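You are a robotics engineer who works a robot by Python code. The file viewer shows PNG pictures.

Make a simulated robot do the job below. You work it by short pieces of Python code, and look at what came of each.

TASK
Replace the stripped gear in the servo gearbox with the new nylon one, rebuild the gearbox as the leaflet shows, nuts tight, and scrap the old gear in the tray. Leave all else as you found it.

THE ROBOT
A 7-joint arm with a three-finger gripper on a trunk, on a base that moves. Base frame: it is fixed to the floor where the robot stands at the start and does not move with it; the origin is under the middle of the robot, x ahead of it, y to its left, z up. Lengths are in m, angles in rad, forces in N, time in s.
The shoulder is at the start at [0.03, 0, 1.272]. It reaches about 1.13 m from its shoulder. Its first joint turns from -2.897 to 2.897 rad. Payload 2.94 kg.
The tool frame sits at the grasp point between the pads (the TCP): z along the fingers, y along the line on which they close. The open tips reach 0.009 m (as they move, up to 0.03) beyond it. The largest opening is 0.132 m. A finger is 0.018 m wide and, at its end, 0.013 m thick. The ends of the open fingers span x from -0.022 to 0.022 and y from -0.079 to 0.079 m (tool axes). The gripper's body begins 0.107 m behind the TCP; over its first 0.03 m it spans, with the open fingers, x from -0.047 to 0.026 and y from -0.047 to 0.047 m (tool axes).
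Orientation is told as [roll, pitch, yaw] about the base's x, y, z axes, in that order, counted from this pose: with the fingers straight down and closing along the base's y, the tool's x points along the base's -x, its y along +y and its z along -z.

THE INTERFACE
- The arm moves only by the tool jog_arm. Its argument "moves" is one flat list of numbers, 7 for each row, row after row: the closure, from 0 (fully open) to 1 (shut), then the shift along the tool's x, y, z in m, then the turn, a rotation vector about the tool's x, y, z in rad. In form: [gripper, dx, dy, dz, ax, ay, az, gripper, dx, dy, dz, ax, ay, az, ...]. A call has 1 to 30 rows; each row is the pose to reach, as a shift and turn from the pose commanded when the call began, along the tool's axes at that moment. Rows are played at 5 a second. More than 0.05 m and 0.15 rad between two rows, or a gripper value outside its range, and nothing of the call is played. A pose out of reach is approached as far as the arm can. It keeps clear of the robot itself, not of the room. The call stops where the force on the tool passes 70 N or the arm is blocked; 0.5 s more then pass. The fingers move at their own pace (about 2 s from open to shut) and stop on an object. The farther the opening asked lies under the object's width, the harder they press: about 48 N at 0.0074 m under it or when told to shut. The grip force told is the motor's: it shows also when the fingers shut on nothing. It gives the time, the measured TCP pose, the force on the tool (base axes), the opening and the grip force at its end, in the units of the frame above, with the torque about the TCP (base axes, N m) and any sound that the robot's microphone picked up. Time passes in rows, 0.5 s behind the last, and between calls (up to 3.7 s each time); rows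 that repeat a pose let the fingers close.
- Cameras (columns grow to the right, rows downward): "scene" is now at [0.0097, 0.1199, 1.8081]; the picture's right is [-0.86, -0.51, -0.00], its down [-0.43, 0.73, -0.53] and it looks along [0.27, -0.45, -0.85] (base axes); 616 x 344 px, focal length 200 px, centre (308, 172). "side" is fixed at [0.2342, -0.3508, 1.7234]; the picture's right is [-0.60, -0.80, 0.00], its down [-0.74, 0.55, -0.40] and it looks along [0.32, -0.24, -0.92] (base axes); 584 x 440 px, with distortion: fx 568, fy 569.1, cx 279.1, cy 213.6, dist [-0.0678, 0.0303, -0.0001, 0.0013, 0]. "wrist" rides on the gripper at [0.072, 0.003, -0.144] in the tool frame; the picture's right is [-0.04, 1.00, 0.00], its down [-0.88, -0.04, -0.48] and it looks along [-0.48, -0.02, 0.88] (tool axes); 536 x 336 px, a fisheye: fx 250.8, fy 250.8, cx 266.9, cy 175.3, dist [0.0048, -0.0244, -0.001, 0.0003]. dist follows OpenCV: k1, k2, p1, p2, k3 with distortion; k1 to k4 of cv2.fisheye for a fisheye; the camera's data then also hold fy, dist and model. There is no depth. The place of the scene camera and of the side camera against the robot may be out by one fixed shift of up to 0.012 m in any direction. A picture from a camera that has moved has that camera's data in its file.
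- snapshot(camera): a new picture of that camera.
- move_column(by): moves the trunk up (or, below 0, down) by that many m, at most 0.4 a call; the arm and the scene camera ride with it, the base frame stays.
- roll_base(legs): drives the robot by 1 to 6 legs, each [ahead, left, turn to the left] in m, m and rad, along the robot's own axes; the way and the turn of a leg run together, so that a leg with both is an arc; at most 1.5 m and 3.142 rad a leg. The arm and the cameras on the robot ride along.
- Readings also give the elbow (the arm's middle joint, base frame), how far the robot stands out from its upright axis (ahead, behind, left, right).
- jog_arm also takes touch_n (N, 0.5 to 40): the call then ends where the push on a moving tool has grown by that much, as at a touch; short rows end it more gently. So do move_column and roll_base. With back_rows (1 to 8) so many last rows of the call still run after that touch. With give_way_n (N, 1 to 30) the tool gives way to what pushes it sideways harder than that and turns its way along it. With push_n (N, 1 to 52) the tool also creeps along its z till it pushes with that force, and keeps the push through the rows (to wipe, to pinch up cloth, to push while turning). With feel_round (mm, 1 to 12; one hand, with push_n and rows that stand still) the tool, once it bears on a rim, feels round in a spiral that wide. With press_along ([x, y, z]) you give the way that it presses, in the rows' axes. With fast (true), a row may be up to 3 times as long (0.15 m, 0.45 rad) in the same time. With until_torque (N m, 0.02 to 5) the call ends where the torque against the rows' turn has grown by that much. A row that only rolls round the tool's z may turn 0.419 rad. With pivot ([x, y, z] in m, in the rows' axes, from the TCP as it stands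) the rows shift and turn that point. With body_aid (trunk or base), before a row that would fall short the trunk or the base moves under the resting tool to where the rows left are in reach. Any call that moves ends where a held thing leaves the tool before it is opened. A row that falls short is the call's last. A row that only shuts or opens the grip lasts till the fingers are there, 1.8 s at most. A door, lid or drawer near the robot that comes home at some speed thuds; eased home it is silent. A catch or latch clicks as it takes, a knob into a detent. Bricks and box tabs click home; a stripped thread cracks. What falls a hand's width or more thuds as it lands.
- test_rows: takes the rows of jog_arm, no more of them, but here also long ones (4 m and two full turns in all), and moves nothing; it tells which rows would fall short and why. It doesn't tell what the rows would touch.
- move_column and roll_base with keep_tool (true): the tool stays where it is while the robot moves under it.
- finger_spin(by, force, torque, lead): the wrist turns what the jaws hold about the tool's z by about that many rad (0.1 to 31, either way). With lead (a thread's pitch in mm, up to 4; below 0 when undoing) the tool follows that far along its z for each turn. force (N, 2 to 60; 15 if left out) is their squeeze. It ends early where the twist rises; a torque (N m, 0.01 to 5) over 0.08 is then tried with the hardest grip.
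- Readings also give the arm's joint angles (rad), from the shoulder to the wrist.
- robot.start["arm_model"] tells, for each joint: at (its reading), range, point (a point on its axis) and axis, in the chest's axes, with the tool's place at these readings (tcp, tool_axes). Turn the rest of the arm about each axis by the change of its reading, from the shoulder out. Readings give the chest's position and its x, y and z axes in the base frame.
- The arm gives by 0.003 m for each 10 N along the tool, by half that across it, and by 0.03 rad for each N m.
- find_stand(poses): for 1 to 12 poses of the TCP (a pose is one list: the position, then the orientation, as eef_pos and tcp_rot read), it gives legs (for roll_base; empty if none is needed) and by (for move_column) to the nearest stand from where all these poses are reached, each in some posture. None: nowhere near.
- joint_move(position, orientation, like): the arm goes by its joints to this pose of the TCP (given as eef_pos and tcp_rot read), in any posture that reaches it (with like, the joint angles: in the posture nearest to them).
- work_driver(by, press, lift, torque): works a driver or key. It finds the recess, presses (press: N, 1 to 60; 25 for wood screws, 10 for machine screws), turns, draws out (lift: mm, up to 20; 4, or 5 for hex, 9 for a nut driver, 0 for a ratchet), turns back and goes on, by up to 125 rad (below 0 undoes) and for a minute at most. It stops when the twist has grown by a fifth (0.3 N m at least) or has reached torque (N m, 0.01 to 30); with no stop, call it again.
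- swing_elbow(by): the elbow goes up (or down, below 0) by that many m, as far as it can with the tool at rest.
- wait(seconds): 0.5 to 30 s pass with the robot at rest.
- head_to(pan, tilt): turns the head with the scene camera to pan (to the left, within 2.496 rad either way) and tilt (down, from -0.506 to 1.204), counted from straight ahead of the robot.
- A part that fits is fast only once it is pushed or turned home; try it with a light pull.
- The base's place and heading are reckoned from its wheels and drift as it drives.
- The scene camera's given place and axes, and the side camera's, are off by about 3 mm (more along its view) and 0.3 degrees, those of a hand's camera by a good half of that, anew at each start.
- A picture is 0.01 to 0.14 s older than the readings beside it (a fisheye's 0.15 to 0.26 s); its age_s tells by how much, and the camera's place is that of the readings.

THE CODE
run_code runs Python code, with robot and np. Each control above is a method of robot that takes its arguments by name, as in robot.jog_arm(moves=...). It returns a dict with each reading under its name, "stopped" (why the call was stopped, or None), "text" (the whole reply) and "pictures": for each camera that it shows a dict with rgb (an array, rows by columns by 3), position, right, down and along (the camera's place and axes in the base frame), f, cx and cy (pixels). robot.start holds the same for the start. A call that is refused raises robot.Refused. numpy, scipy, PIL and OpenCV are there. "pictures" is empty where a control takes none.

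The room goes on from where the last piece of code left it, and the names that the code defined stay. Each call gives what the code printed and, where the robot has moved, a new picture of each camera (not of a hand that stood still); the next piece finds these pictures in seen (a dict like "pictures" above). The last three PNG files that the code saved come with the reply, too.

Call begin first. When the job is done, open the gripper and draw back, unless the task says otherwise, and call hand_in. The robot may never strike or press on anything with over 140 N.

Request:
begin()

```text
The code runs in /workdir/runs/start0.
t: 0.0
eef_pos: [0.0907, -0.5072, 1.0615]
tcp_rot: [0.0, 0.002, 0.001]
force: [-0.1, 1.0, -0.2]
ft_torque: [0.0, 0.0, 0.0]
opening: 0.1319
finger_force: 0.0
joint angles: [1.454, 0.213, 0.485, 1.792, 0.0, 0.649, -1.454]
elbow: [0.0586, -0.2187, 1.6328]
trunk travel left (down, up): [-0.336, 0.204]
robot x, y, heading: [0.0008, 0.002, -0.002]
stands out: [0.27, 0.27, 0.27, 0.595]
chest position: [0.001, -0.0035, 1.2712]
chest axes: [[1.0, 0.0, -0.0009], [0.0, 1.0, 0.0029], [0.0009, -0.0029, 1.0]]
head pan, tilt: [-1.04, 1.014]
at 0 s; pictures: scene, wrist, side
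```

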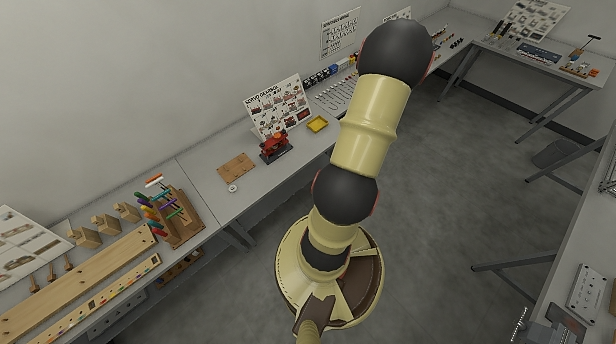

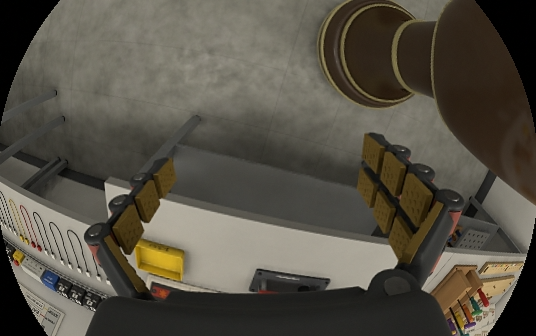

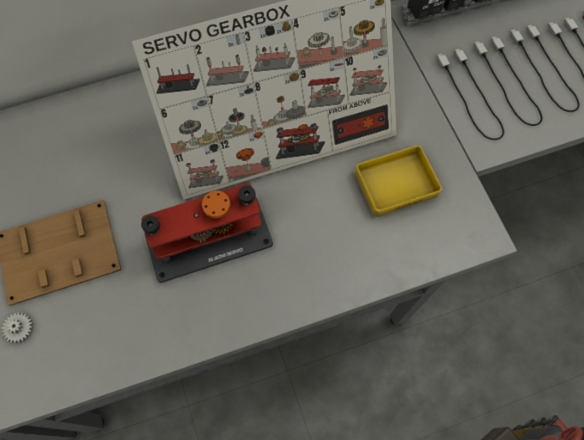

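```python
from PIL import Image
import cv2, json
print(robot.start.keys())
for k,v in robot.start.items():
    if k!='pictures': print(k, v)
for c,p in robot.start['pictures'].items():
    print(c,{k:v for k,v in p.items() if k!='rgb'})
def up(rgb,name,box=None,s=3):
    im=Image.fromarray(rgb)
    if box: im=im.crop(box)
    im=im.resize((int(im.width*s),int(im.height*s)),Image.LANCZOS); im.save(name)
up(robot.start['pictures']['side']['rgb'],'a.png',(120,0,410,200),5)
up(robot.start['pictures']['side']['rgb'],'b.png',(0,150,290,360),5)
```

```text
dict_keys(['stopped', 'text', 't', 'eef_pos', 'tcp_rot', 'force', 'ft_torque', 'opening', 'finger_force', 'joint angles', 'elbow', 'trunk travel left (down, up)', 'robot x, y, heading', 'stands out', 'chest position', 'chest axes', 'head pan, tilt', 'pictures', 'arm_model'])
stopped None
text t: 0.0
eef_pos: [0.0907, -0.5072, 1.0615]
tcp_rot: [0.0, 0.002, 0.001]
force: [-0.1, 1.0, -0.2]
ft_torque: [0.0, 0.0, 0.0]
opening: 0.1319
finger_force: 0.0
joint angles: [1.454, 0.213, 0.485, 1.792, 0.0, 0.649, -1.454]
elbow: [0.0586, -0.2187, 1.6328]
trunk travel left (down, up): [-0.336, 0.204]
robot x, y, heading: [0.0008, 0.002, -0.002]
stands out: [0.27, 0.27, 0.27, 0.595]
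chest position: [0.001, -0.0035, 1.2712]
chest axes: [[1.0, 0.0, -0.0009], [0.0, 1.0, 0.0029], [0.0009, -0.0029, 1.0]]
head pan, tilt: [-1.04, 1.014]
t 0.0
eef_pos [0.0907, -0.5072, 1.0615]
tcp_rot [0.0, 0.002, 0.001]
force [-0.1, 1.0, -0.2]
ft_torque [0.0, 0.0, 0.0]
opening 0.1319
finger_force 0.0
joint angles [1.454, 0.213, 0.485, 1.792, 0.0, 0.649, -1.454]
elbow [0.0586, -0.2187, 1.6328]
trunk travel left (down, up) [-0.336, 0.204]
robot x, y, heading [0.0008, 0.002, -0.002]
stands out [0.27, 0.27, 0.27, 0.595]
chest position [0.001, -0.0035, 1.2712]
chest axes [[1.0, 0.0, -0.0009], [0.0, 1.0, 0.0029], [0.0009, -0.0029, 1.0]]
head pan, tilt [-1.04, 1.014]
arm_model {'at': [1.45421, 0.21328, 0.48573, 1.79228, -0.00035, 0.64839, -1.45403], 'range': [[-2.86234, 2.86234], [-1.46608, 2.05949], [-0.45379, 1.65806], [0.03491, 2.56563], [-2.86234, 2.86234], [-2.00713, 2.00713], [-3.00197, 3.00197]], 'point': [[0.029, 0.0032, -0.1769], [0.0288, 0.0037, 0.0011], [0.0341, -0.0427, 0.2198], [0.0544, -0.2167, 0.3647], [0.0676, -0.3293, 0.2851], [0.0876, -0.4987, 0.0622], [0.0877, -0.4991, -0.0078]], 'axis': [[0.0009, -0.0029, -1.0], [0.9932, 0.1163, 0.0006], [0.9932, 0.1163, 0.0006], [0.9932, 0.1163, 0.0006], [0.0712, -0.6037, -0.794], [0.9932, 0.1167, 0.0003], [0.0009, -0.0049, -1.0]], 'slides': [False, False, False, False, False, False, False], 'tcp': [0.0879, -0.5, -0.2058], 'tool_axes': [[-1.0, -0.0001, -0.0009], [-0.0001, 1.0, -0.0049], [0.0009, -0.0049, -1.0]]}
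scene {'position': array([0.0097, 0.1199, 1.8081]), 'right': array([-8.627e-01, -5.057e-01, -7.000e-04]), 'down': array([-0.4298,  0.7339, -0.526 ]), 'along': array([ 0.2665, -0.4535, -0.8505]), 'f': 199.7, 'cx': 308.0, 'cy': 172.0, 'age_s': 0.041}
wrist {'position': array([ 0.0185, -0.5022,  1.2037]), 'right': array([0.0423, 0.9991, 0.0016]), 'down': array([ 0.8791, -0.0381,  0.4752]), 'along': array([ 0.4749, -0.0186, -0.8799]), 'f': 250.8, 'cx': 266.9, 'cy': 175.3, 'fy': 250.8, 'dist': array([ 0.0048, -0.0244, -0.001 ,  0.0003]), 'model': 'fisheye', 'age_s': 0.212}
side {'position': array([ 0.2342, -0.3508,  1.7234]), 'right': array([-0.5983, -0.8013,  0.    ]), 'down': array([-0.7355,  0.5492, -0.3967]), 'along': array([ 0.3179, -0.2373, -0.918 ]), 'f': 568.0, 'cx': 279.1, 'cy': 213.6, 'fy': 569.1, 'dist': array([-0.0678,  0.0303, -0.0001,  0.0013,  0.    ]), 'model': 'radial', 'age_s': 0.023}
at 0 s; pictures: a.png, b.png
```

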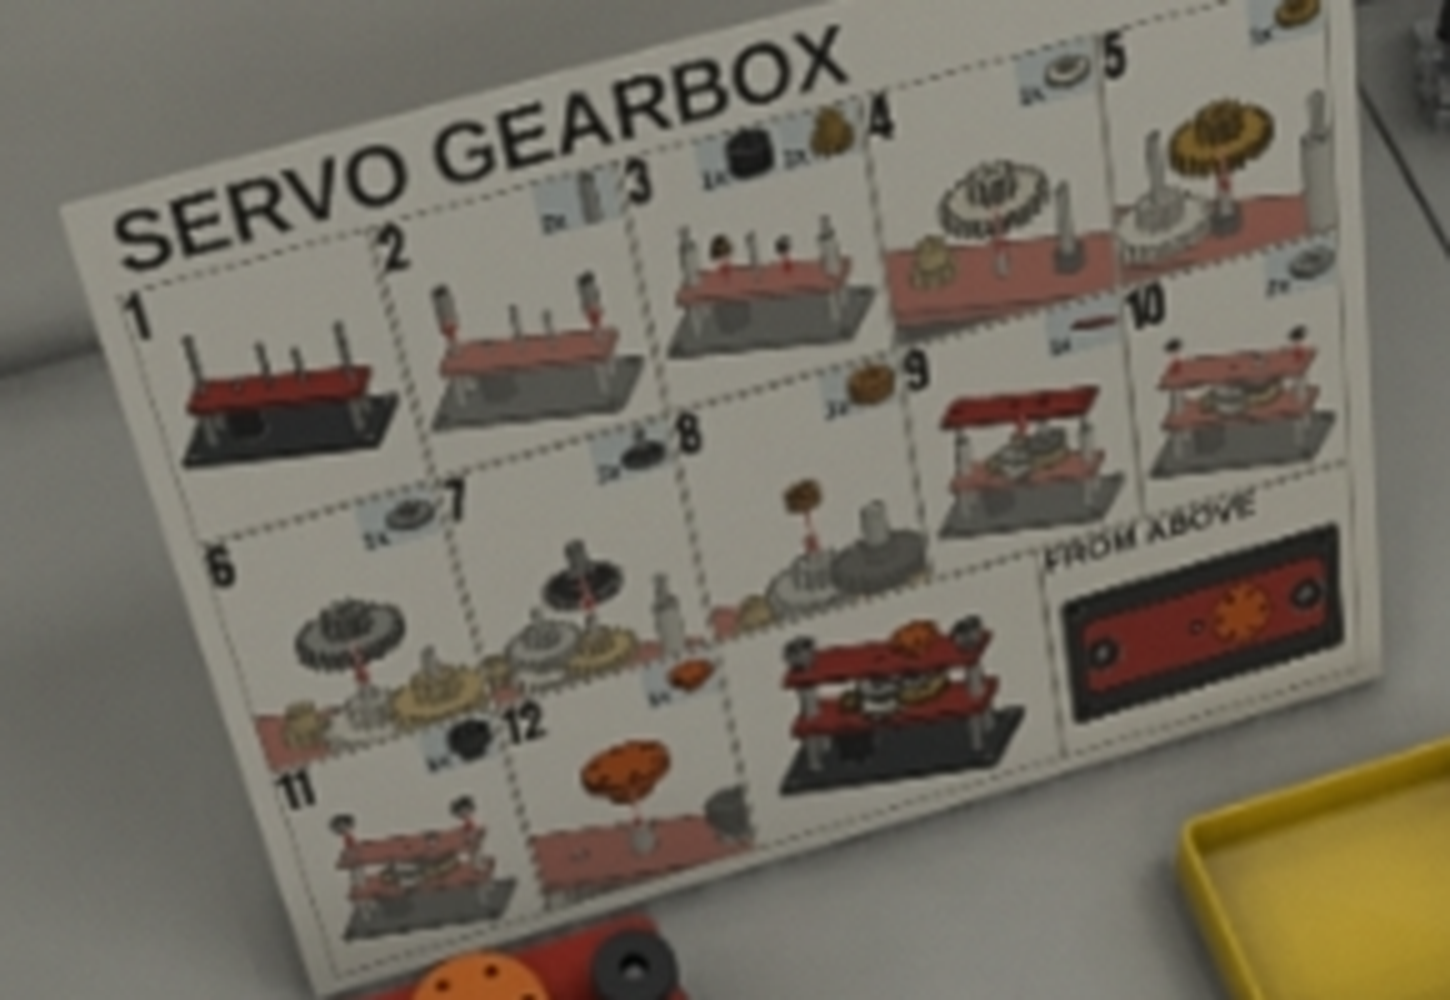

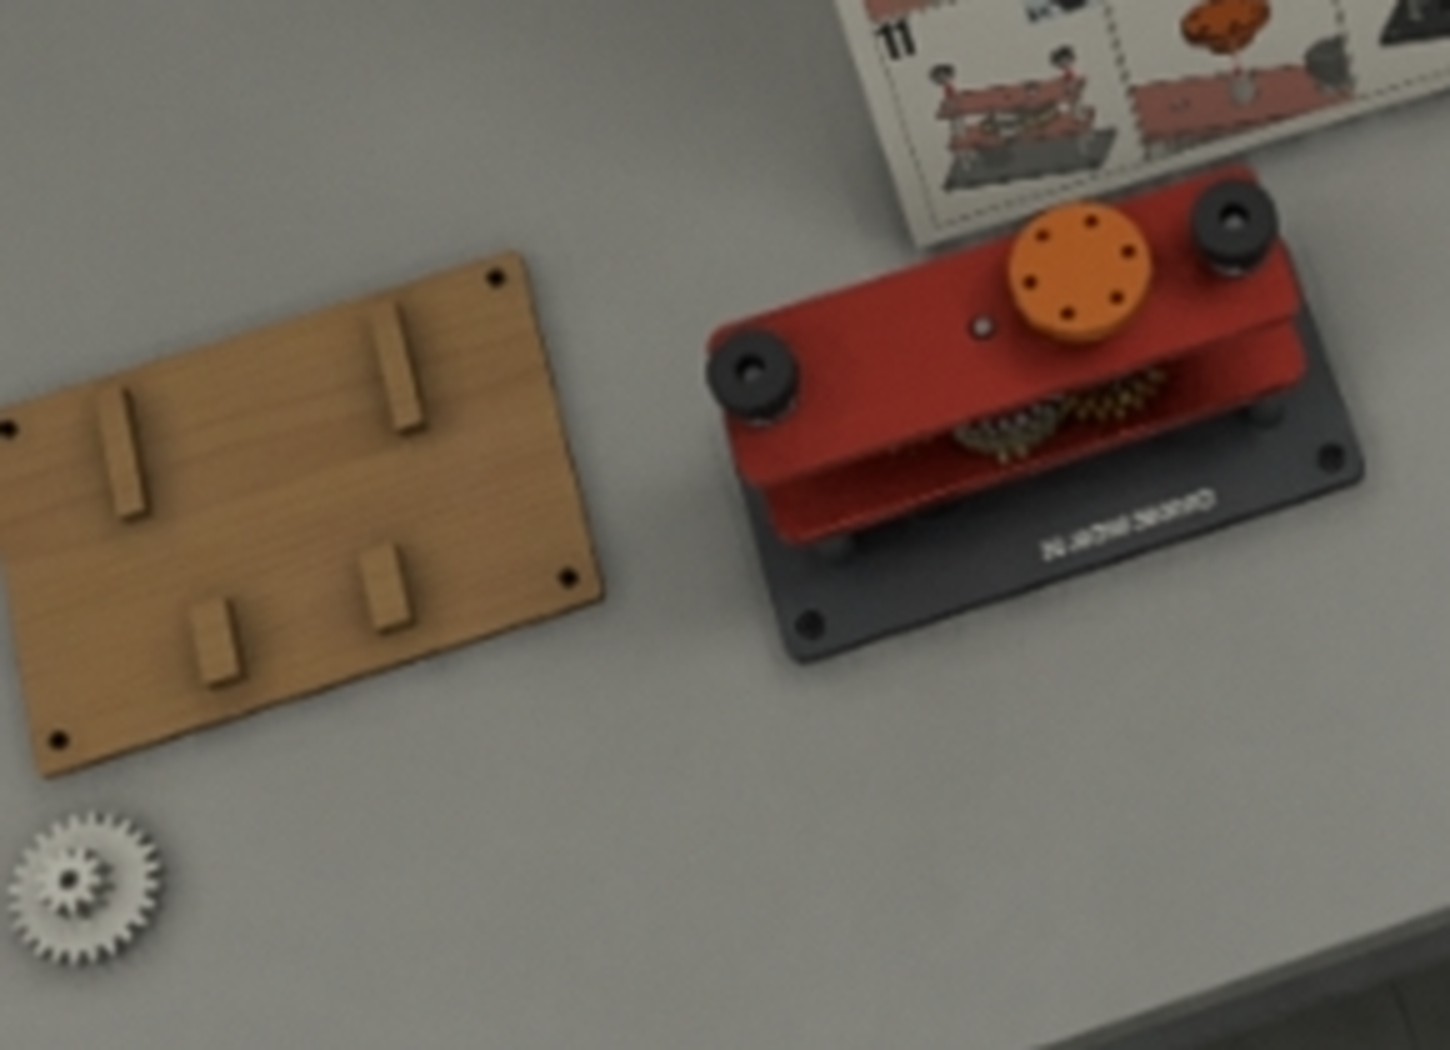

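```python
from scipy.spatial.transform import Rotation as Rot
from scipy.optimize import least_squares
from PIL import ImageDraw
np.set_printoptions(precision=4,suppress=True,linewidth=160)
def ray(p,uv):
    u,v=uv; fx=p['f']; fy=p.get('fy',fx)
    m=p.get('model')
    K=np.array([[fx,0,p['cx']],[0,fy,p['cy']],[0,0,1.]])
    if m=='fisheye':
        xd=(u-p['cx'])/fx; yd=(v-p['cy'])/fy; td=np.hypot(xd,yd); k=p['dist']; th=td
        for _ in range(30):
            th=td/(1+k[0]*th**2+k[1]*th**4+k[2]*th**6+k[3]*th**8)
        d=np.array([np.sin(th)*xd/max(td,1e-9),np.sin(th)*yd/max(td,1e-9),np.cos(th)])
    elif m=='radial':
        x,y=cv2.undistortPoints(np.array([[[u,v]]],float),K,np.array(p['dist'],float))[0,0]; d=np.array([x,y,1])
    else: d=np.array([(u-p['cx'])/fx,(v-p['cy'])/fy,1])
    w=d[0]*np.array(p['right'])+d[1]*np.array(p['down'])+d[2]*np.array(p['along'])
    return w/np.linalg.norm(w)
def proj(p,X):
    X=np.atleast_2d(np.array(X,float)); d=X-np.array(p['position'])
    c=np.stack([d@np.array(p['right']),d@np.array(p['down']),d@np.array(p['along'])],1)
    fx=p['f']; fy=p.get('fy',fx); m=p.get('model')
    if m=='fisheye':
        r=np.hypot(c[:,0],c[:,1]); th=np.arctan2(r,c[:,2]); k=p['dist']
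        td=th*(1+k[0]*th**2+k[1]*th**4+k[2]*th**6+k[3]*th**8)
        x=c[:,0]/np.maximum(r,1e-12)*td; y=c[:,1]/np.maximum(r,1e-12)*td
    else:
        x=c[:,0]/c[:,2]; y=c[:,1]/c[:,2]
        if m=='radial':
            k1,k2,p1,p2,k3=p['dist']; r2=x*x+y*y; s=1+k1*r2+k2*r2**2+k3*r2**3
            x,y=x*s+2*p1*x*y+p2*(r2+2*x*x), y*s+p1*(r2+2*y*y)+2*p2*x*y
    return np.stack([x*fx+p['cx'],y*fy+p['cy']],1)
def onz(p,uv,z):
    d=ray(p,uv); o=np.array(p['position']); return o+d*(z-o[2])/d[2]
def tri(obs):
    A=np.zeros((3,3)); b=np.zeros(3)
    for p,uv in obs:
        d=ray(p,uv); M=np.eye(3)-np.outer(d,d); A+=M; b+=M@np.array(p['position'])
    X=np.linalg.solve(A,b)
    return X,[ (proj(p,X)[0]-uv).round(1) for p,uv in obs]
P0=robot.start['pictures']
up(P0['scene']['rgb'],'a.png',(200,60,350,210),7)
print(tri([(P0['side'],(16,327)),(P0['scene'],(232.5,188.5))]))
print(tri([(P0['side'],(216,204)),(P0['scene'],(277.5,134.5))]))
print(tri([(P0['side'],(399,181)),(P0['scene'],(317.5,124))]))
```

```text
(array([ 0.6591, -0.1128,  0.7736]), [array([1.9, 1.4]), array([-0.7, -0.2])])
(array([ 0.5836, -0.4918,  0.9132]), [array([1.7, 1.3]), array([-0.5, -0.2])])
(array([ 0.4826, -0.8189,  0.7682]), [array([0.4, 0.2]), array([-0.1, -0. ])])
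at 0 s; pictures: a.png
```

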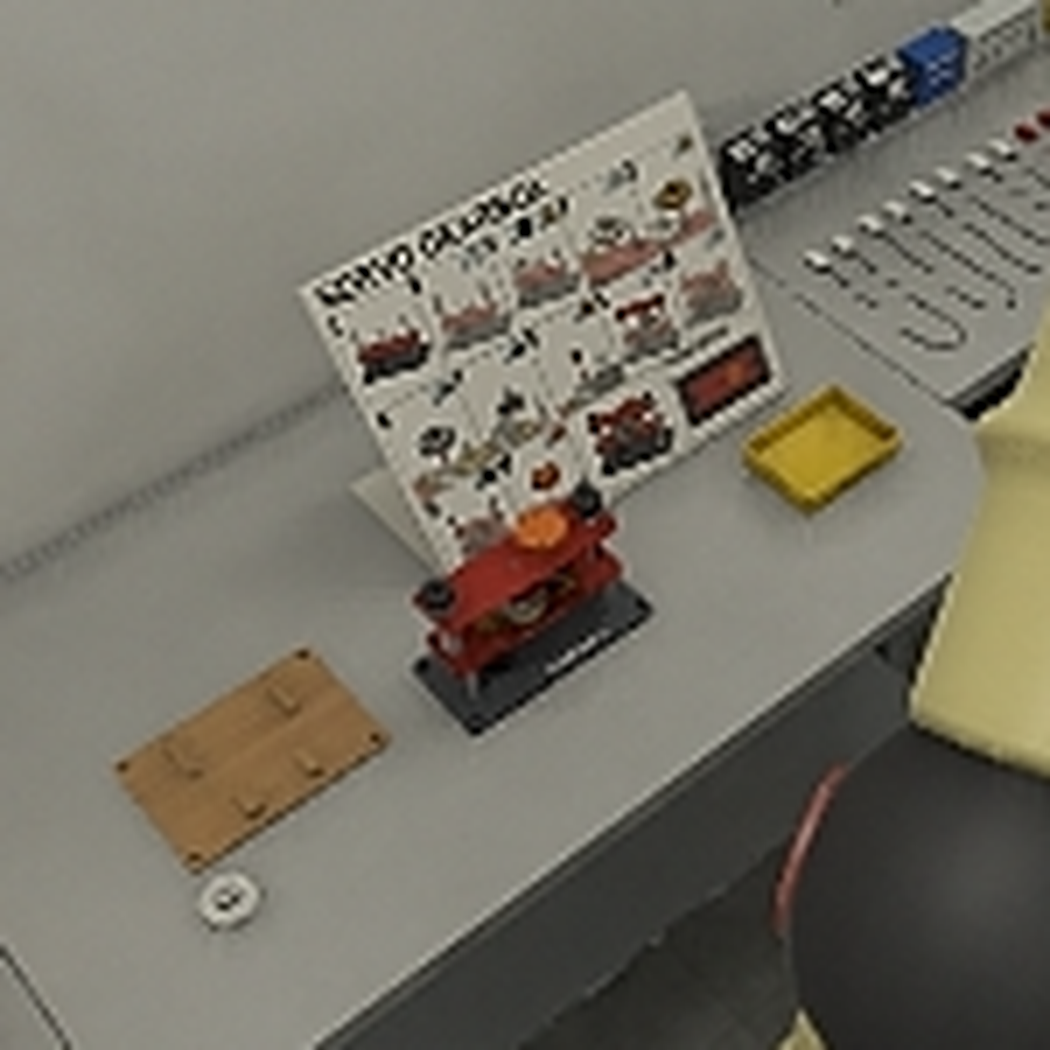

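```python
S=P0['side']
for n,uv,z in [('edge1',(0,427),.76),('edge2',(516,251),.76),('edge3',(400,40),.76),('gb fl',(160,282),.765),('gb fr',(273,245),.765),('nutL',(150,224),.915),('nutR',(247,194),.915),('horn',(216,204),.915),('wood fl',(9,305),.765),('wood fr',(121,269),.765),('wood br',(104,200),.765),('leaf bl',(183,199),.76),('leaf br',(396,135),.76),('tray',(399,181),.76),('gear',(16,327),.77),('wall',(60,92),.76)]:
    print(n,onz(S,uv,z))
print(tri([(S,(132.5,41)),(P0['scene'],(200+298/7,60+290/7))]))
print(tri([(S,(183,199)),(P0['scene'],(200+450/7,60+570/7))]))
print(tri([(S,(396,135)),(P0['scene'],(200+790/7,60+390/7))]))
print(tri([(S,(150,224)),(P0['scene'],(200+435/7,60+595/7))]))
print(tri([(S,(247,194)),(P0['scene'],(200+586/7,60+497/7))]))
```

```text
edge1 [ 0.5374 -0.0111  0.76  ]
edge2 [ 0.2516 -0.9     0.76  ]
edge3 [ 0.7375 -1.0505  0.76  ]
gb fl [ 0.5866 -0.3529  0.765 ]
gb fr [ 0.5235 -0.5531  0.765 ]
nutL [ 0.6195 -0.3895  0.915 ]
nutR [ 0.5713 -0.5393  0.915 ]
horn [ 0.5863 -0.4905  0.915 ]
wood fl [ 0.7094 -0.1165  0.765 ]
wood fr [ 0.6484 -0.3096  0.765 ]
wood br [ 0.7843 -0.3525  0.765 ]
leaf bl [ 0.6994 -0.4734  0.76  ]
leaf br [ 0.565  -0.8853  0.76  ]
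tray [ 0.4855 -0.8226  0.76  ]
gear [ 0.6648 -0.1102  0.77  ]
wall [ 1.0576 -0.4003  0.76  ]
(array([ 0.8374, -0.5222,  1.0299]), [array([2.2, 2.4]), array([-0.7, -0.5])])
(array([ 0.674 , -0.4645,  0.8206]), [array([-1.8, -1.2]), array([0.6, 0.2])])
(array([ 0.5649, -0.8915,  0.751 ]), [array([1.5, 0.8]), array([-0.4, -0.1])])
(array([ 0.6258, -0.3914,  0.8949]), [array([1.6, 1.2]), array([-0.5, -0.2])])
(array([ 0.575 , -0.5437,  0.8997]), [array([1.3, 1. ]), array([-0.4, -0.1])])
at 0 s; pictures: none, as the robot has not moved
```

```python
r=robot.head_to(pan=-1.1,tilt=0.35)
print(r['text'])
print(r['pictures'].keys())
```

```text
t: 1.4
eef_pos: [0.091, -0.5071, 1.0614]
tcp_rot: [0.0, 0.002, 0.001]
force: [0.0, 0.6, -0.1]
ft_torque: [-0.01, -0.02, 0.0]
opening: 0.1319
finger_force: 0.1
joint angles: [1.454, 0.213, 0.485, 1.792, -0.002, 0.649, -1.452]
elbow: [0.0564, -0.2227, 1.6342]
trunk travel left (down, up): [-0.336, 0.204]
robot x, y, heading: [0.0008, 0.002, -0.002]
stands out: [0.27, 0.27, 0.27, 0.595]
chest position: [0.001, -0.0035, 1.2712]
chest axes: [[1.0, 0.0, -0.001], [0.0, 1.0, 0.0029], [0.001, -0.0029, 1.0]]
head pan, tilt: [-1.098, 0.353]
dict_keys([])
at 1 s; pictures: scene, wrist, side
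```

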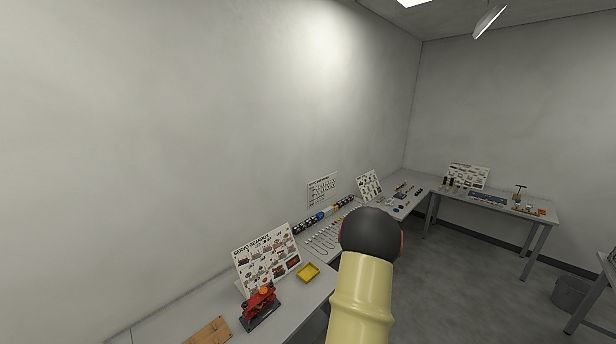

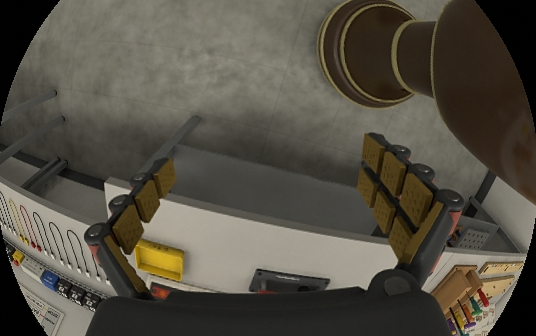

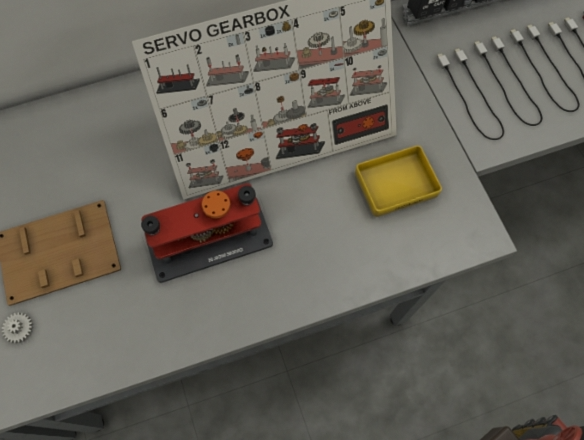

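```python
R0=np.diag([-1.,1.,-1.])
def Rof(rpy): return Rot.from_euler('xyz',rpy).as_matrix()@R0
def rpyof(R): return Rot.from_matrix(R@R0.T).as_euler('xyz')
def brief(r):
    print('t',r['t'],'pos',r['eef_pos'],'rot',r['tcp_rot'],'F',r['force'],'T',r['ft_torque'],'open',r['opening'],'grip',r['finger_force'],'stopped:',r['stopped'])
    known=('t:','eef_pos','tcp_rot','force:','ft_torque','opening','finger_force','joint angles','elbow','trunk travel','robot x','stands out','chest ','head pan')
    for l in r['text'].split('\n'):
        if not l.startswith(known): print('   >',l)
r=robot.roll_base(legs=[[0.03,-0.21,0]]); print(r['text'])
r=robot.head_to(pan=-0.45,tilt=1.05); brief(r)
```

```text
t: 3.4
eef_pos: [0.1181, -0.7166, 1.063]
tcp_rot: [-0.001, 0.003, -0.003]
force: [-0.4, 0.1, 0.0]
ft_torque: [0.01, 0.0, -0.01]
opening: 0.1319
finger_force: 0.2
joint angles: [1.454, 0.208, 0.487, 1.798, -0.002, 0.648, -1.452]
elbow: [0.0863, -0.4335, 1.6353]
trunk travel left (down, up): [-0.336, 0.204]
robot x, y, heading: [0.0293, -0.2127, -0.0]
stands out: [0.27, 0.281, 0.27, 0.591]
chest position: [0.0307, -0.2154, 1.2711]
chest axes: [[1.0, -0.0042, -0.0007], [0.0042, 1.0, 0.0018], [0.0007, -0.0018, 1.0]]
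head pan, tilt: [-1.098, 0.353]
t 4.9 pos [0.1195, -0.7187, 1.0614] rot [0.001, 0.003, -0.003] F [-0.1, -0.1, -0.5] T [0.02, -0.01, -0.01] open 0.1319 grip 0.1 stopped: None
at 5 s; pictures: scene, wrist, side
```

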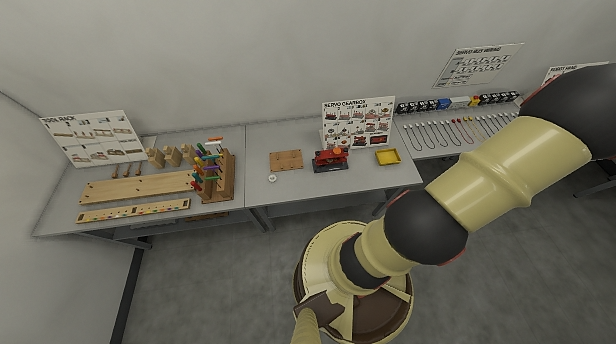

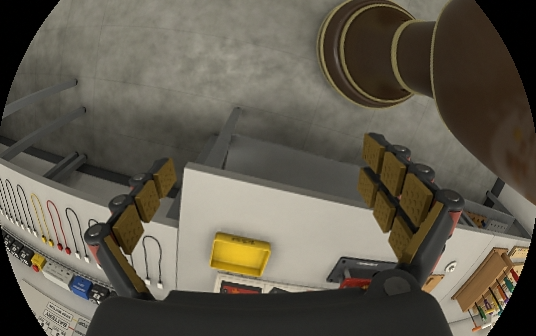

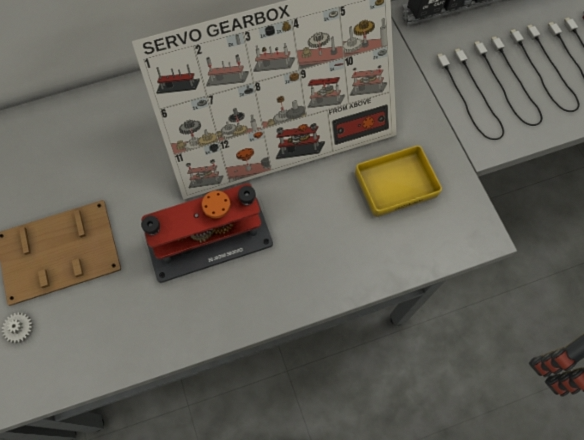

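```python
LAST={'r':r}; G={'g':0.0}
PICS=[]
def pose():
    r=LAST['r']; return np.array(r['eef_pos'],float),Rof(r['tcp_rot'])
def call(name,**k):
    r=getattr(robot,name)(**k); LAST['r']=r; return r
def rows_to(p,R,g=None,step=0.04,astep=0.13,hold=1,frm=None):
    p0,Rc=frm if frm is not None else pose()
    if g is None: g=G['g']
    d=Rc.T@(np.array(p,float)-p0); a=Rot.from_matrix(Rc.T@R).as_rotvec()
    n=int(max(1,np.ceil(np.linalg.norm(d)/step),np.ceil(np.linalg.norm(a)/astep)))
    rows=[[g,*(d*i/n),*(a*i/n)] for i in range(1,n+1)]
    rows+= [rows[-1]]*hold
    return rows
def goto(p,rot=None,g=None,step=0.04,astep=0.13,hold=1,quiet=False,**k):
    if rot is None: R=pose()[1]
    elif np.ndim(rot)==0: R=Rof([0,0,rot])
    elif np.ndim(rot)==1: R=Rof(rot)
    else: R=rot
    if g is not None: G['g']=g
    for it in range(6):
        rows=rows_to(p,R,None,step,astep,hold)
        part=rows[:30]
        r=call('jog_arm',moves=[float(x) for row in part for x in row],**k)
        if r['stopped'] or len(rows)-hold<=30: break
    if not quiet or r['stopped']: brief(r)
    return r
YAW=-0.311
U=np.array([np.cos(YAW),np.sin(YAW),0]); V=np.array([-np.sin(YAW),np.cos(YAW),0]); Z=np.array([0,0,1.])
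def snap(cam='wrist'):
    r=robot.snapshot(camera=cam); p=r['pictures'][cam]; p['tcp']=pose(); PICS.append(p); return p
def show(p,name='a.png',box=None,s=2.5,flip=True,marks=None):
    im=Image.fromarray(p['rgb'])
    if box is None: box=(0,0,im.width,im.height)
    im=im.crop(box); im=im.resize((int(im.width*s),int(im.height*s)),Image.BICUBIC)
    if marks is not None:
        d=ImageDraw.Draw(im)
        for u,v in marks:
            x=(u+.5-box[0])*s; y=(v+.5-box[1])*s; d.ellipse([x-1.5,y-1.5,x+1.5,y+1.5],fill=(0,255,0))
    if flip: im=im.rotate(180)
    im.save(name)
r=goto([0.35,-0.60,1.08],YAW)
r=goto([0.56,-0.455,1.03],YAW)
print(r['text']); print(r['pictures'].keys())
```

```text
t 7.7 pos [0.3483, -0.5989, 1.0825] rot [0.006, -0.002, -0.307] F [-0.1, 0.5, 0.3] T [-0.02, 0.0, 0.0] open 0.1319 grip 0.0 stopped: None
   > joints allow a turn about the tool's z of: [3.491, -2.269]
t 9.9 pos [0.5598, -0.4541, 1.0282] rot [-0.005, 0.003, -0.318] F [0.0, -0.3, 0.3] T [0.0, -0.01, 0.02] open 0.1319 grip 0.1 stopped: None
   > joints allow a turn about the tool's z of: [3.142, -2.793]
t: 9.9
eef_pos: [0.5598, -0.4541, 1.0282]
tcp_rot: [-0.005, 0.003, -0.318]
force: [0.0, -0.3, 0.3]
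ft_torque: [0.0, -0.01, 0.02]
opening: 0.1319
finger_force: 0.1
joint angles: [0.445, 0.335, 0.494, 1.66, -0.009, 0.649, -0.12]
elbow: [0.3021, -0.3284, 1.6029]
joints allow a turn about the tool's z of: [3.142, -2.793]
trunk travel left (down, up): [-0.336, 0.204]
robot x, y, heading: [0.0293, -0.2123, -0.0]
stands out: [0.597, 0.281, 0.271, 0.325]
chest position: [0.0359, -0.2145, 1.2713]
chest axes: [[1.0, -0.0041, -0.004], [0.0041, 1.0, 0.0011], [0.004, -0.0011, 1.0]]
head pan, tilt: [-0.449, 1.049]
dict_keys([])
at 10 s; pictures: scene, wrist, side
```

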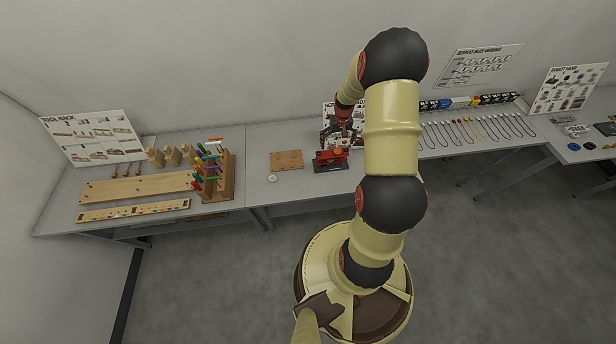

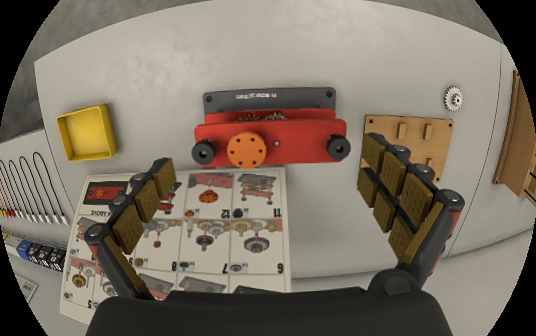

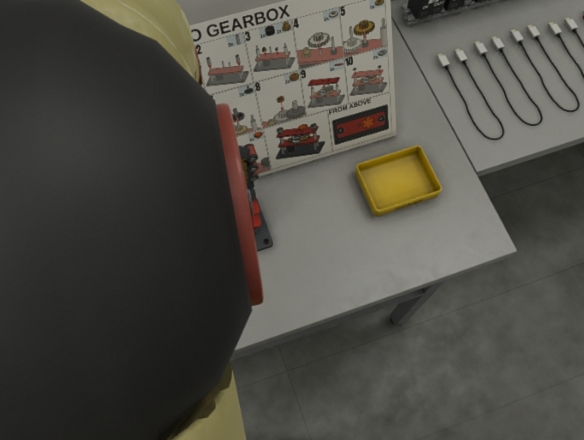

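```python
for i in range(2):
    r=call('wait',seconds=1); brief(r)
p=snap(); print({k:v for k,v in p.items() if k!='rgb'})
pt,Rt=pose(); print(Rt.T@(p['position']-pt), Rt.T@p['right'],Rt.T@p['down'],Rt.T@p['along'])
show(p,'a.png',(150,60,400,200),5)
# leaflet view
c=np.array([0.69,-0.70,0.895])
R=Rof([0,-0.75,YAW]); print(R[:,2])
tcp=c-0.15*U+0.05*Z
print(robot.test_rows(moves=[float(x) for x in rows_to(tcp,R,step=1,astep=3,hold=0)[0]])['text'])
```

```text
t 10.9 pos [0.5601, -0.454, 1.0281] rot [-0.005, 0.003, -0.318] F [0.4, 0.7, -0.3] T [0.0, 0.01, 0.02] open 0.1319 grip 0.1 stopped: None
   > mean force: [0.07, -0.07, 0.05]
t 11.9 pos [0.5601, -0.454, 1.0281] rot [-0.005, 0.003, -0.318] F [-0.4, 0.7, 0.1] T [0.03, 0.03, 0.0] open 0.1319 grip 0.0 stopped: None
   > mean force: [-0.02, 0.01, 0.11]
{'position': array([ 0.4924, -0.4271,  1.1719]), 'right': array([ 0.3542,  0.9351, -0.0063]), 'down': array([ 0.8251, -0.3093,  0.4728]), 'along': array([ 0.4402, -0.1727, -0.8812]), 'f': 250.8, 'cx': 266.9, 'cy': 175.3, 'fy': 250.8, 'dist': array([ 0.0048, -0.0244, -0.001 ,  0.0003]), 'model': 'fisheye', 'age_s': 0.203, 'tcp': (array([ 0.5601, -0.454 ,  1.0281]), array([[-0.9499,  0.3126, -0.0044],
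       [ 0.3127,  0.9499, -0.0038],
       [ 0.003 , -0.005 , -1.    ]]))}
[ 0.0731  0.0037 -0.1436] [-0.0441  0.999   0.0012] [-0.879  -0.0382 -0.4753] [-0.4748 -0.022   0.8799]
[ 0.6489 -0.2086 -0.7317]
every row is in reach
at 12 s; pictures: scene, wrist, side, a.png
```

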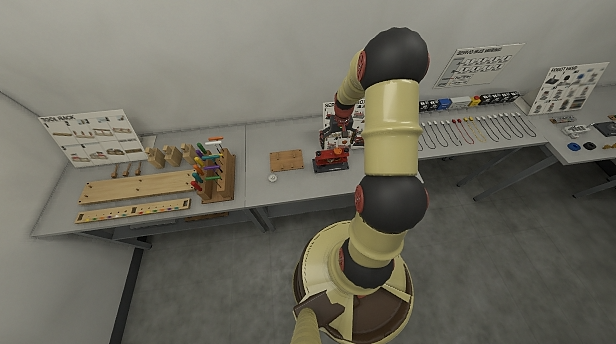

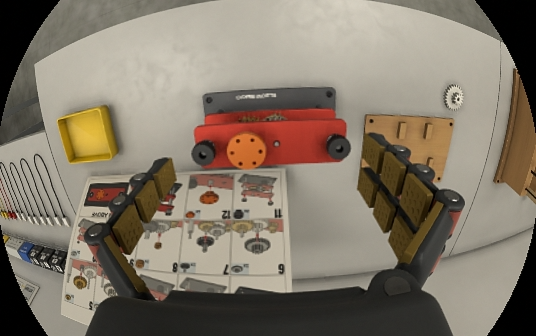

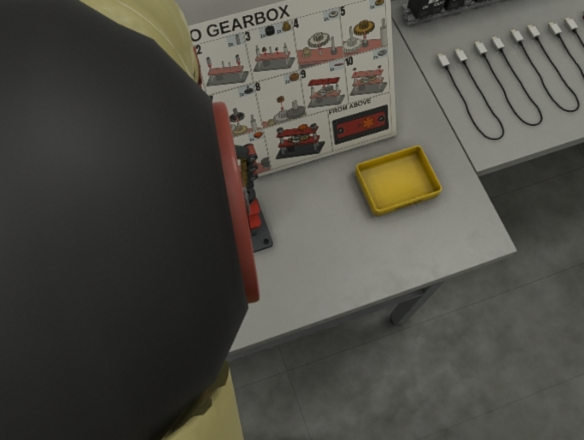

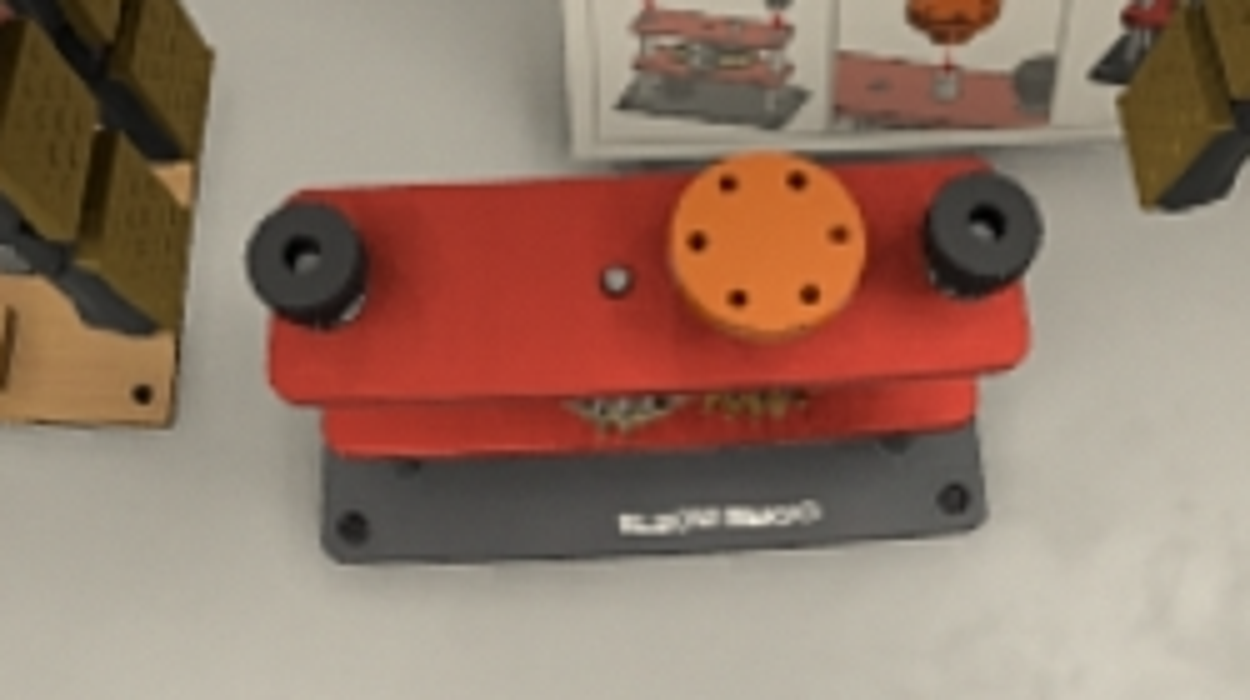

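```python
r=goto(c-0.15*U-0.0*V+0.10*Z,Rof([0,-0.7,YAW]),hold=3)
p=snap(); show(p,'a.png',(100,0,440,300),4)
pt,Rt=pose(); print(Rt.T@(p['position']-pt), Rt.T@p['right'],Rt.T@p['down'],Rt.T@p['along'])
```

```text
t 14.0 pos [0.5487, -0.6562, 0.9951] rot [-0.001, -0.7, -0.309] F [0.2, -0.1, 0.2] T [-0.01, 0.03, 0.0] open 0.1319 grip 0.1 stopped: None
   > mean force: [0.41, -0.77, 0.22]
   > joints allow a turn about the tool's z of: [5.585, -1.396]
[ 0.073   0.0039 -0.1445] [-0.0417  0.9991  0.0014] [-0.8779 -0.036  -0.4773] [-0.477  -0.0212  0.8787]
at 14 s; pictures: scene, wrist, side, a.png
```

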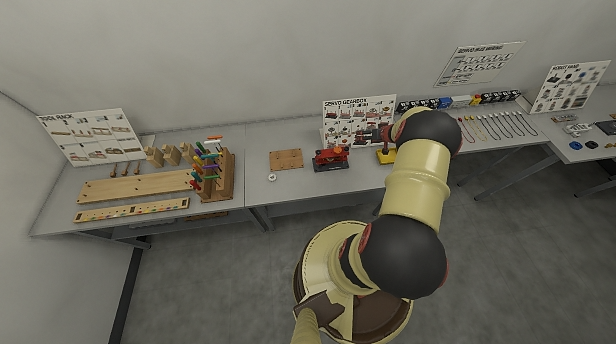

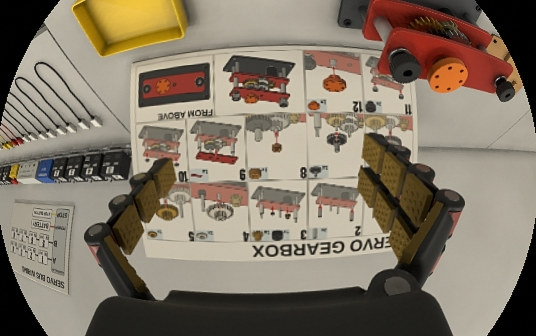

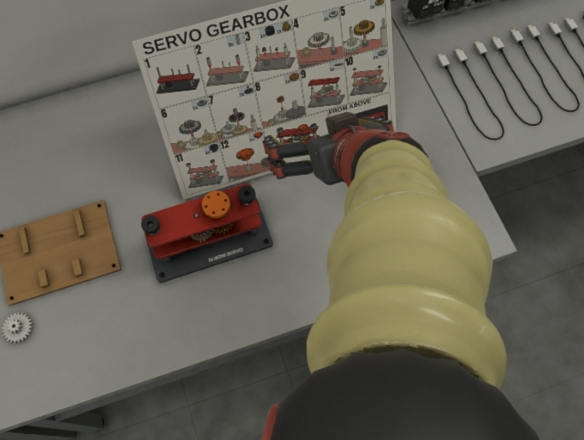

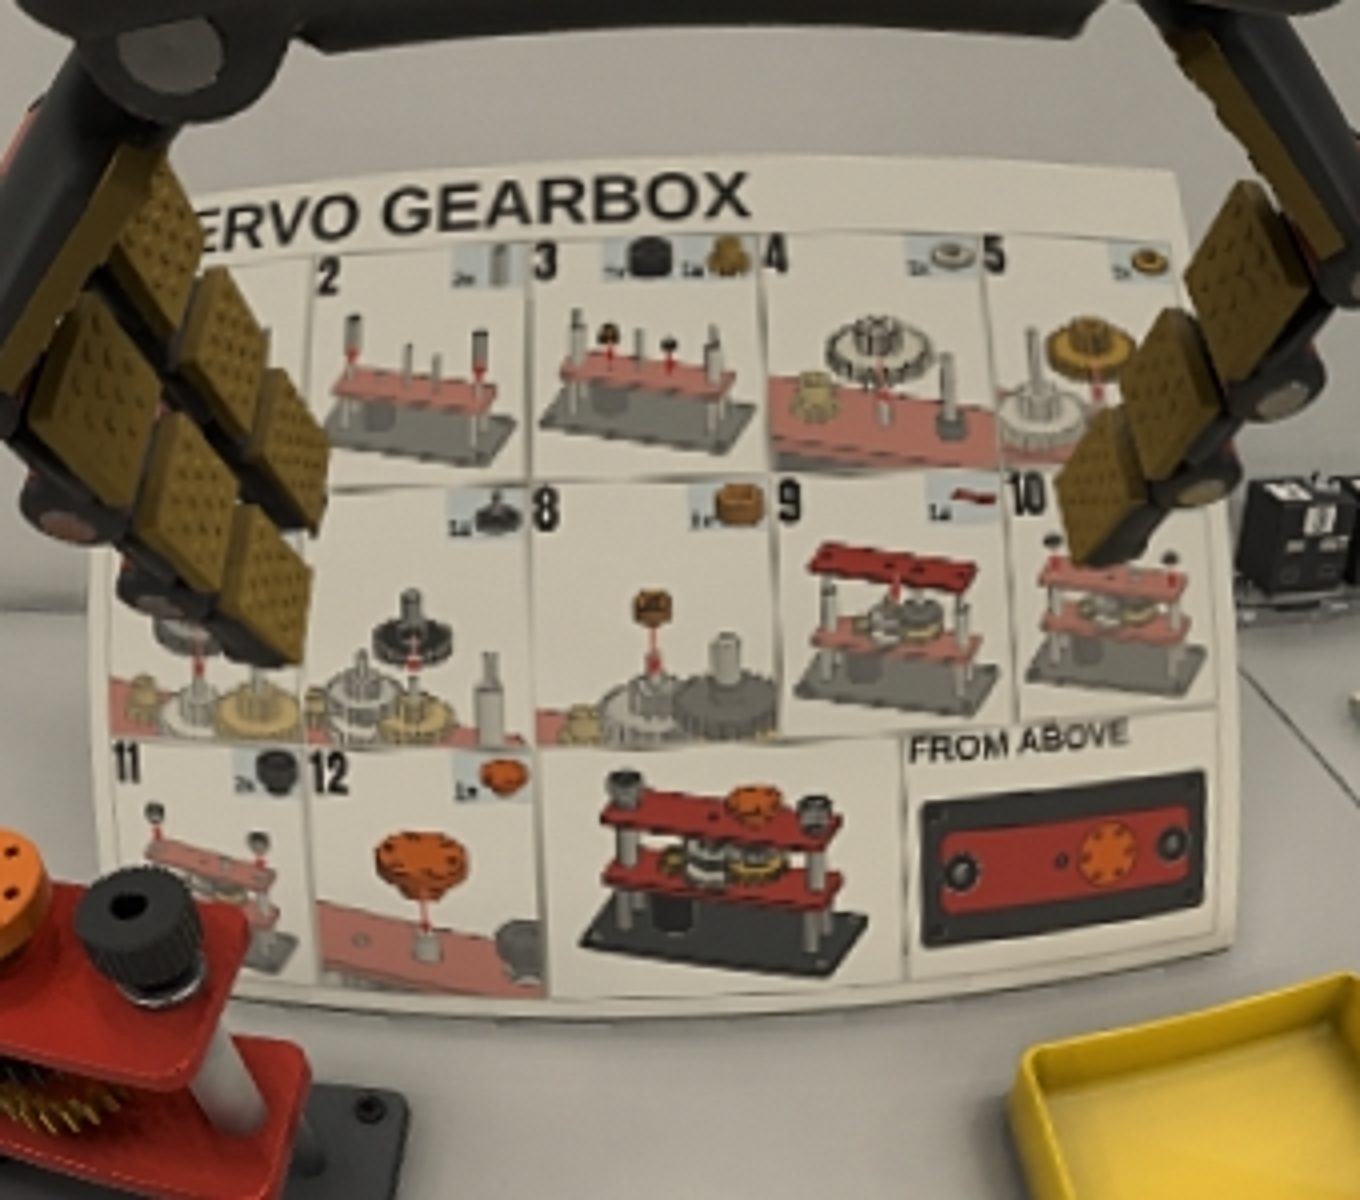

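```python
GB=np.array([0.60,-0.467,0])
def rep(p):
    pt,Rt=p['tcp']; Rc=np.stack([p['right'],p['down'],p['along']],1)
    print('cam in tool',Rt.T@(p['position']-pt), Rot.from_matrix(Rt.T@Rc).as_rotvec())
r=goto(GB-0.10*U+1.0*Z,Rof([0,-0.9,YAW]),quiet=True)
r=goto(GB-0.085*U+0.865*Z,Rof([0,-0.9,YAW]),hold=3,step=0.025)
p=snap(); rep(p); show(p,'a.png',(140,40,400,220),5)
```

```text
t 17.5 pos [0.5137, -0.4402, 0.91] rot [0.037, -0.895, -0.329] F [-0.3, 0.0, -0.5] T [-0.01, -0.01, -0.01] open 0.1319 grip 0.0 stopped: None
   > out of reach, approached as far as the arm can: row 5 (row 5: joint 3, 7 at its end (1 is at the shoulder); short by 0.025 m and 0.017 rad)
   > joints allow a turn about the tool's z of: [6.109, 0.0]
cam in tool [ 0.0722  0.0035 -0.144 ] [-0.3799 -0.3984  1.5791]
at 18 s; pictures: scene, wrist, side, a.png
```

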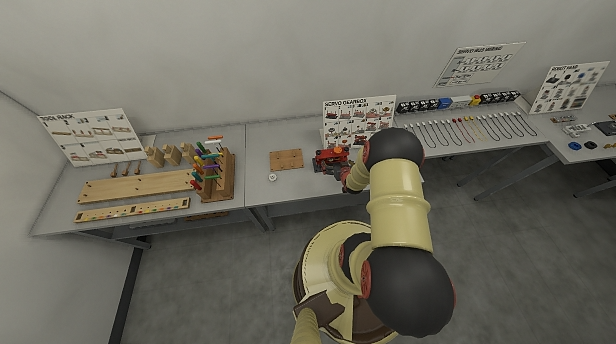

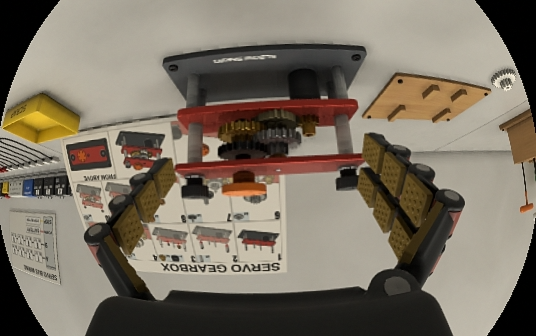

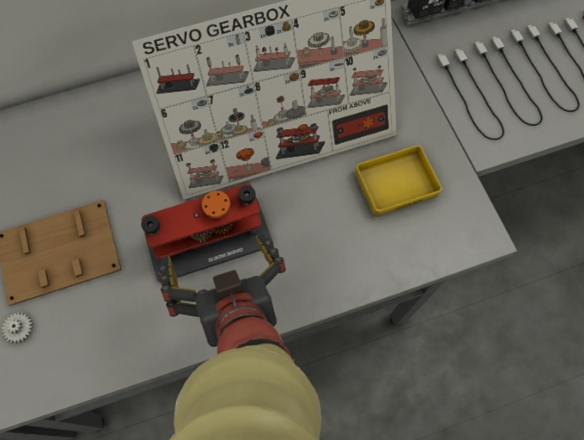

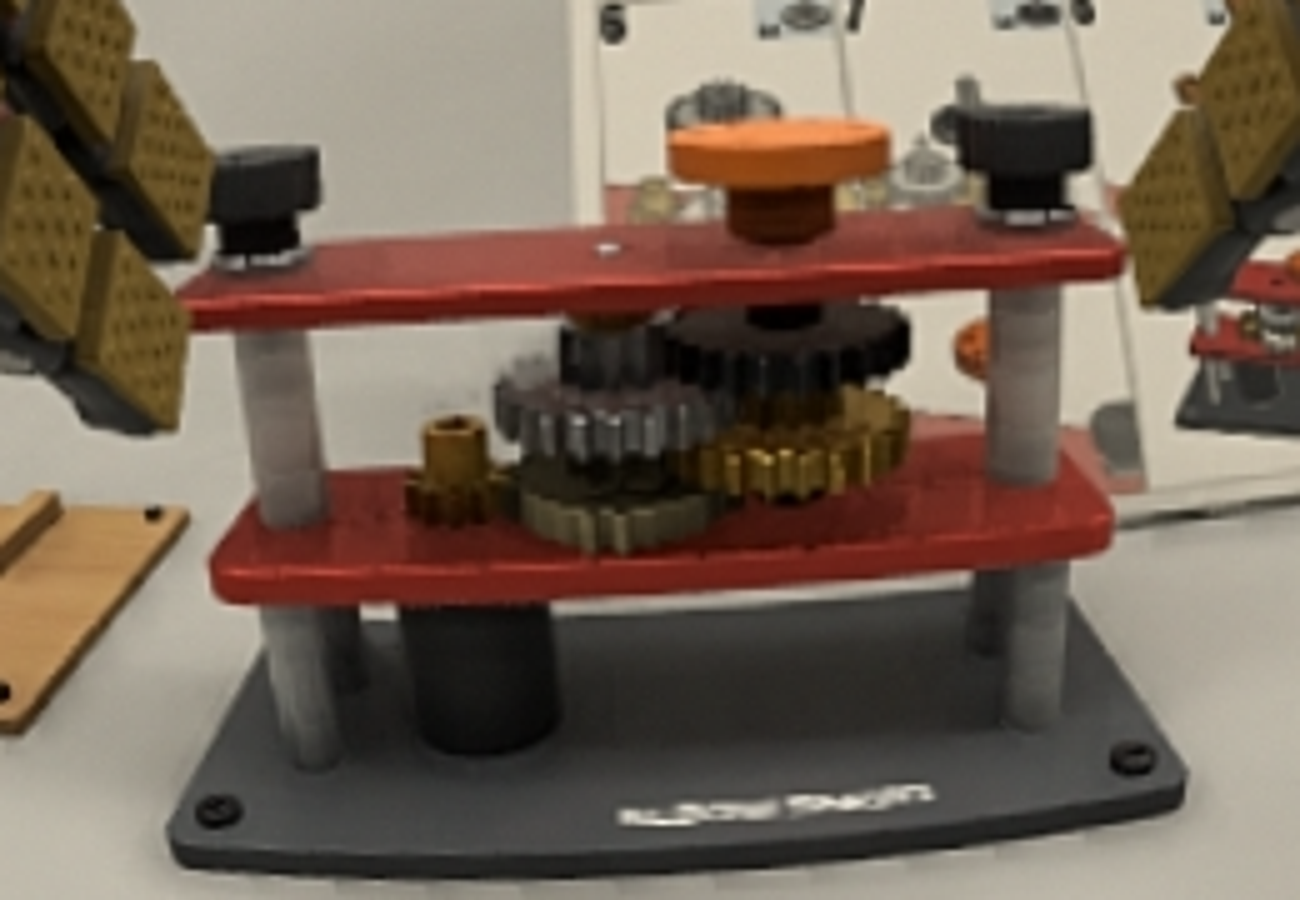

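```python
print(LAST['r']['joint angles'])
r=goto(GB-0.10*U+1.02*Z,Rof([0,-0.85,YAW]))
print(r['joint angles'])
QN=[0.445, 0.335, 0.494, 1.66, -0.009, 0.649, -0.12]
r=call('joint_move',position=list(GB-0.10*U+1.05*Z),orientation=[0,0,YAW],like=QN); brief(r); print(r['joint angles'])
```

```text
[0.59, -0.262, 1.681, 1.499, 2.752, 0.686, -3.004]
t 19.4 pos [0.5069, -0.4376, 1.0211] rot [-0.004, -0.854, -0.305] F [0.7, -0.1, -1.0] T [0.0, 0.01, 0.01] open 0.1319 grip 0.0 stopped: None
   > joints allow a turn about the tool's z of: [6.109, -0.175]
[0.572, -0.56, 1.566, 1.717, 2.679, 0.461, -2.902]
t 24.6 pos [0.5058, -0.4361, 1.0499] rot [-0.002, 0.004, -0.308] F [-0.3, -0.5, 0.3] T [-0.04, 0.03, -0.02] open 0.1319 grip 0.0 stopped: None
[0.464, 0.143, 0.672, 1.719, 0.002, 0.606, -0.161]
at 25 s; pictures: scene, wrist, side
```

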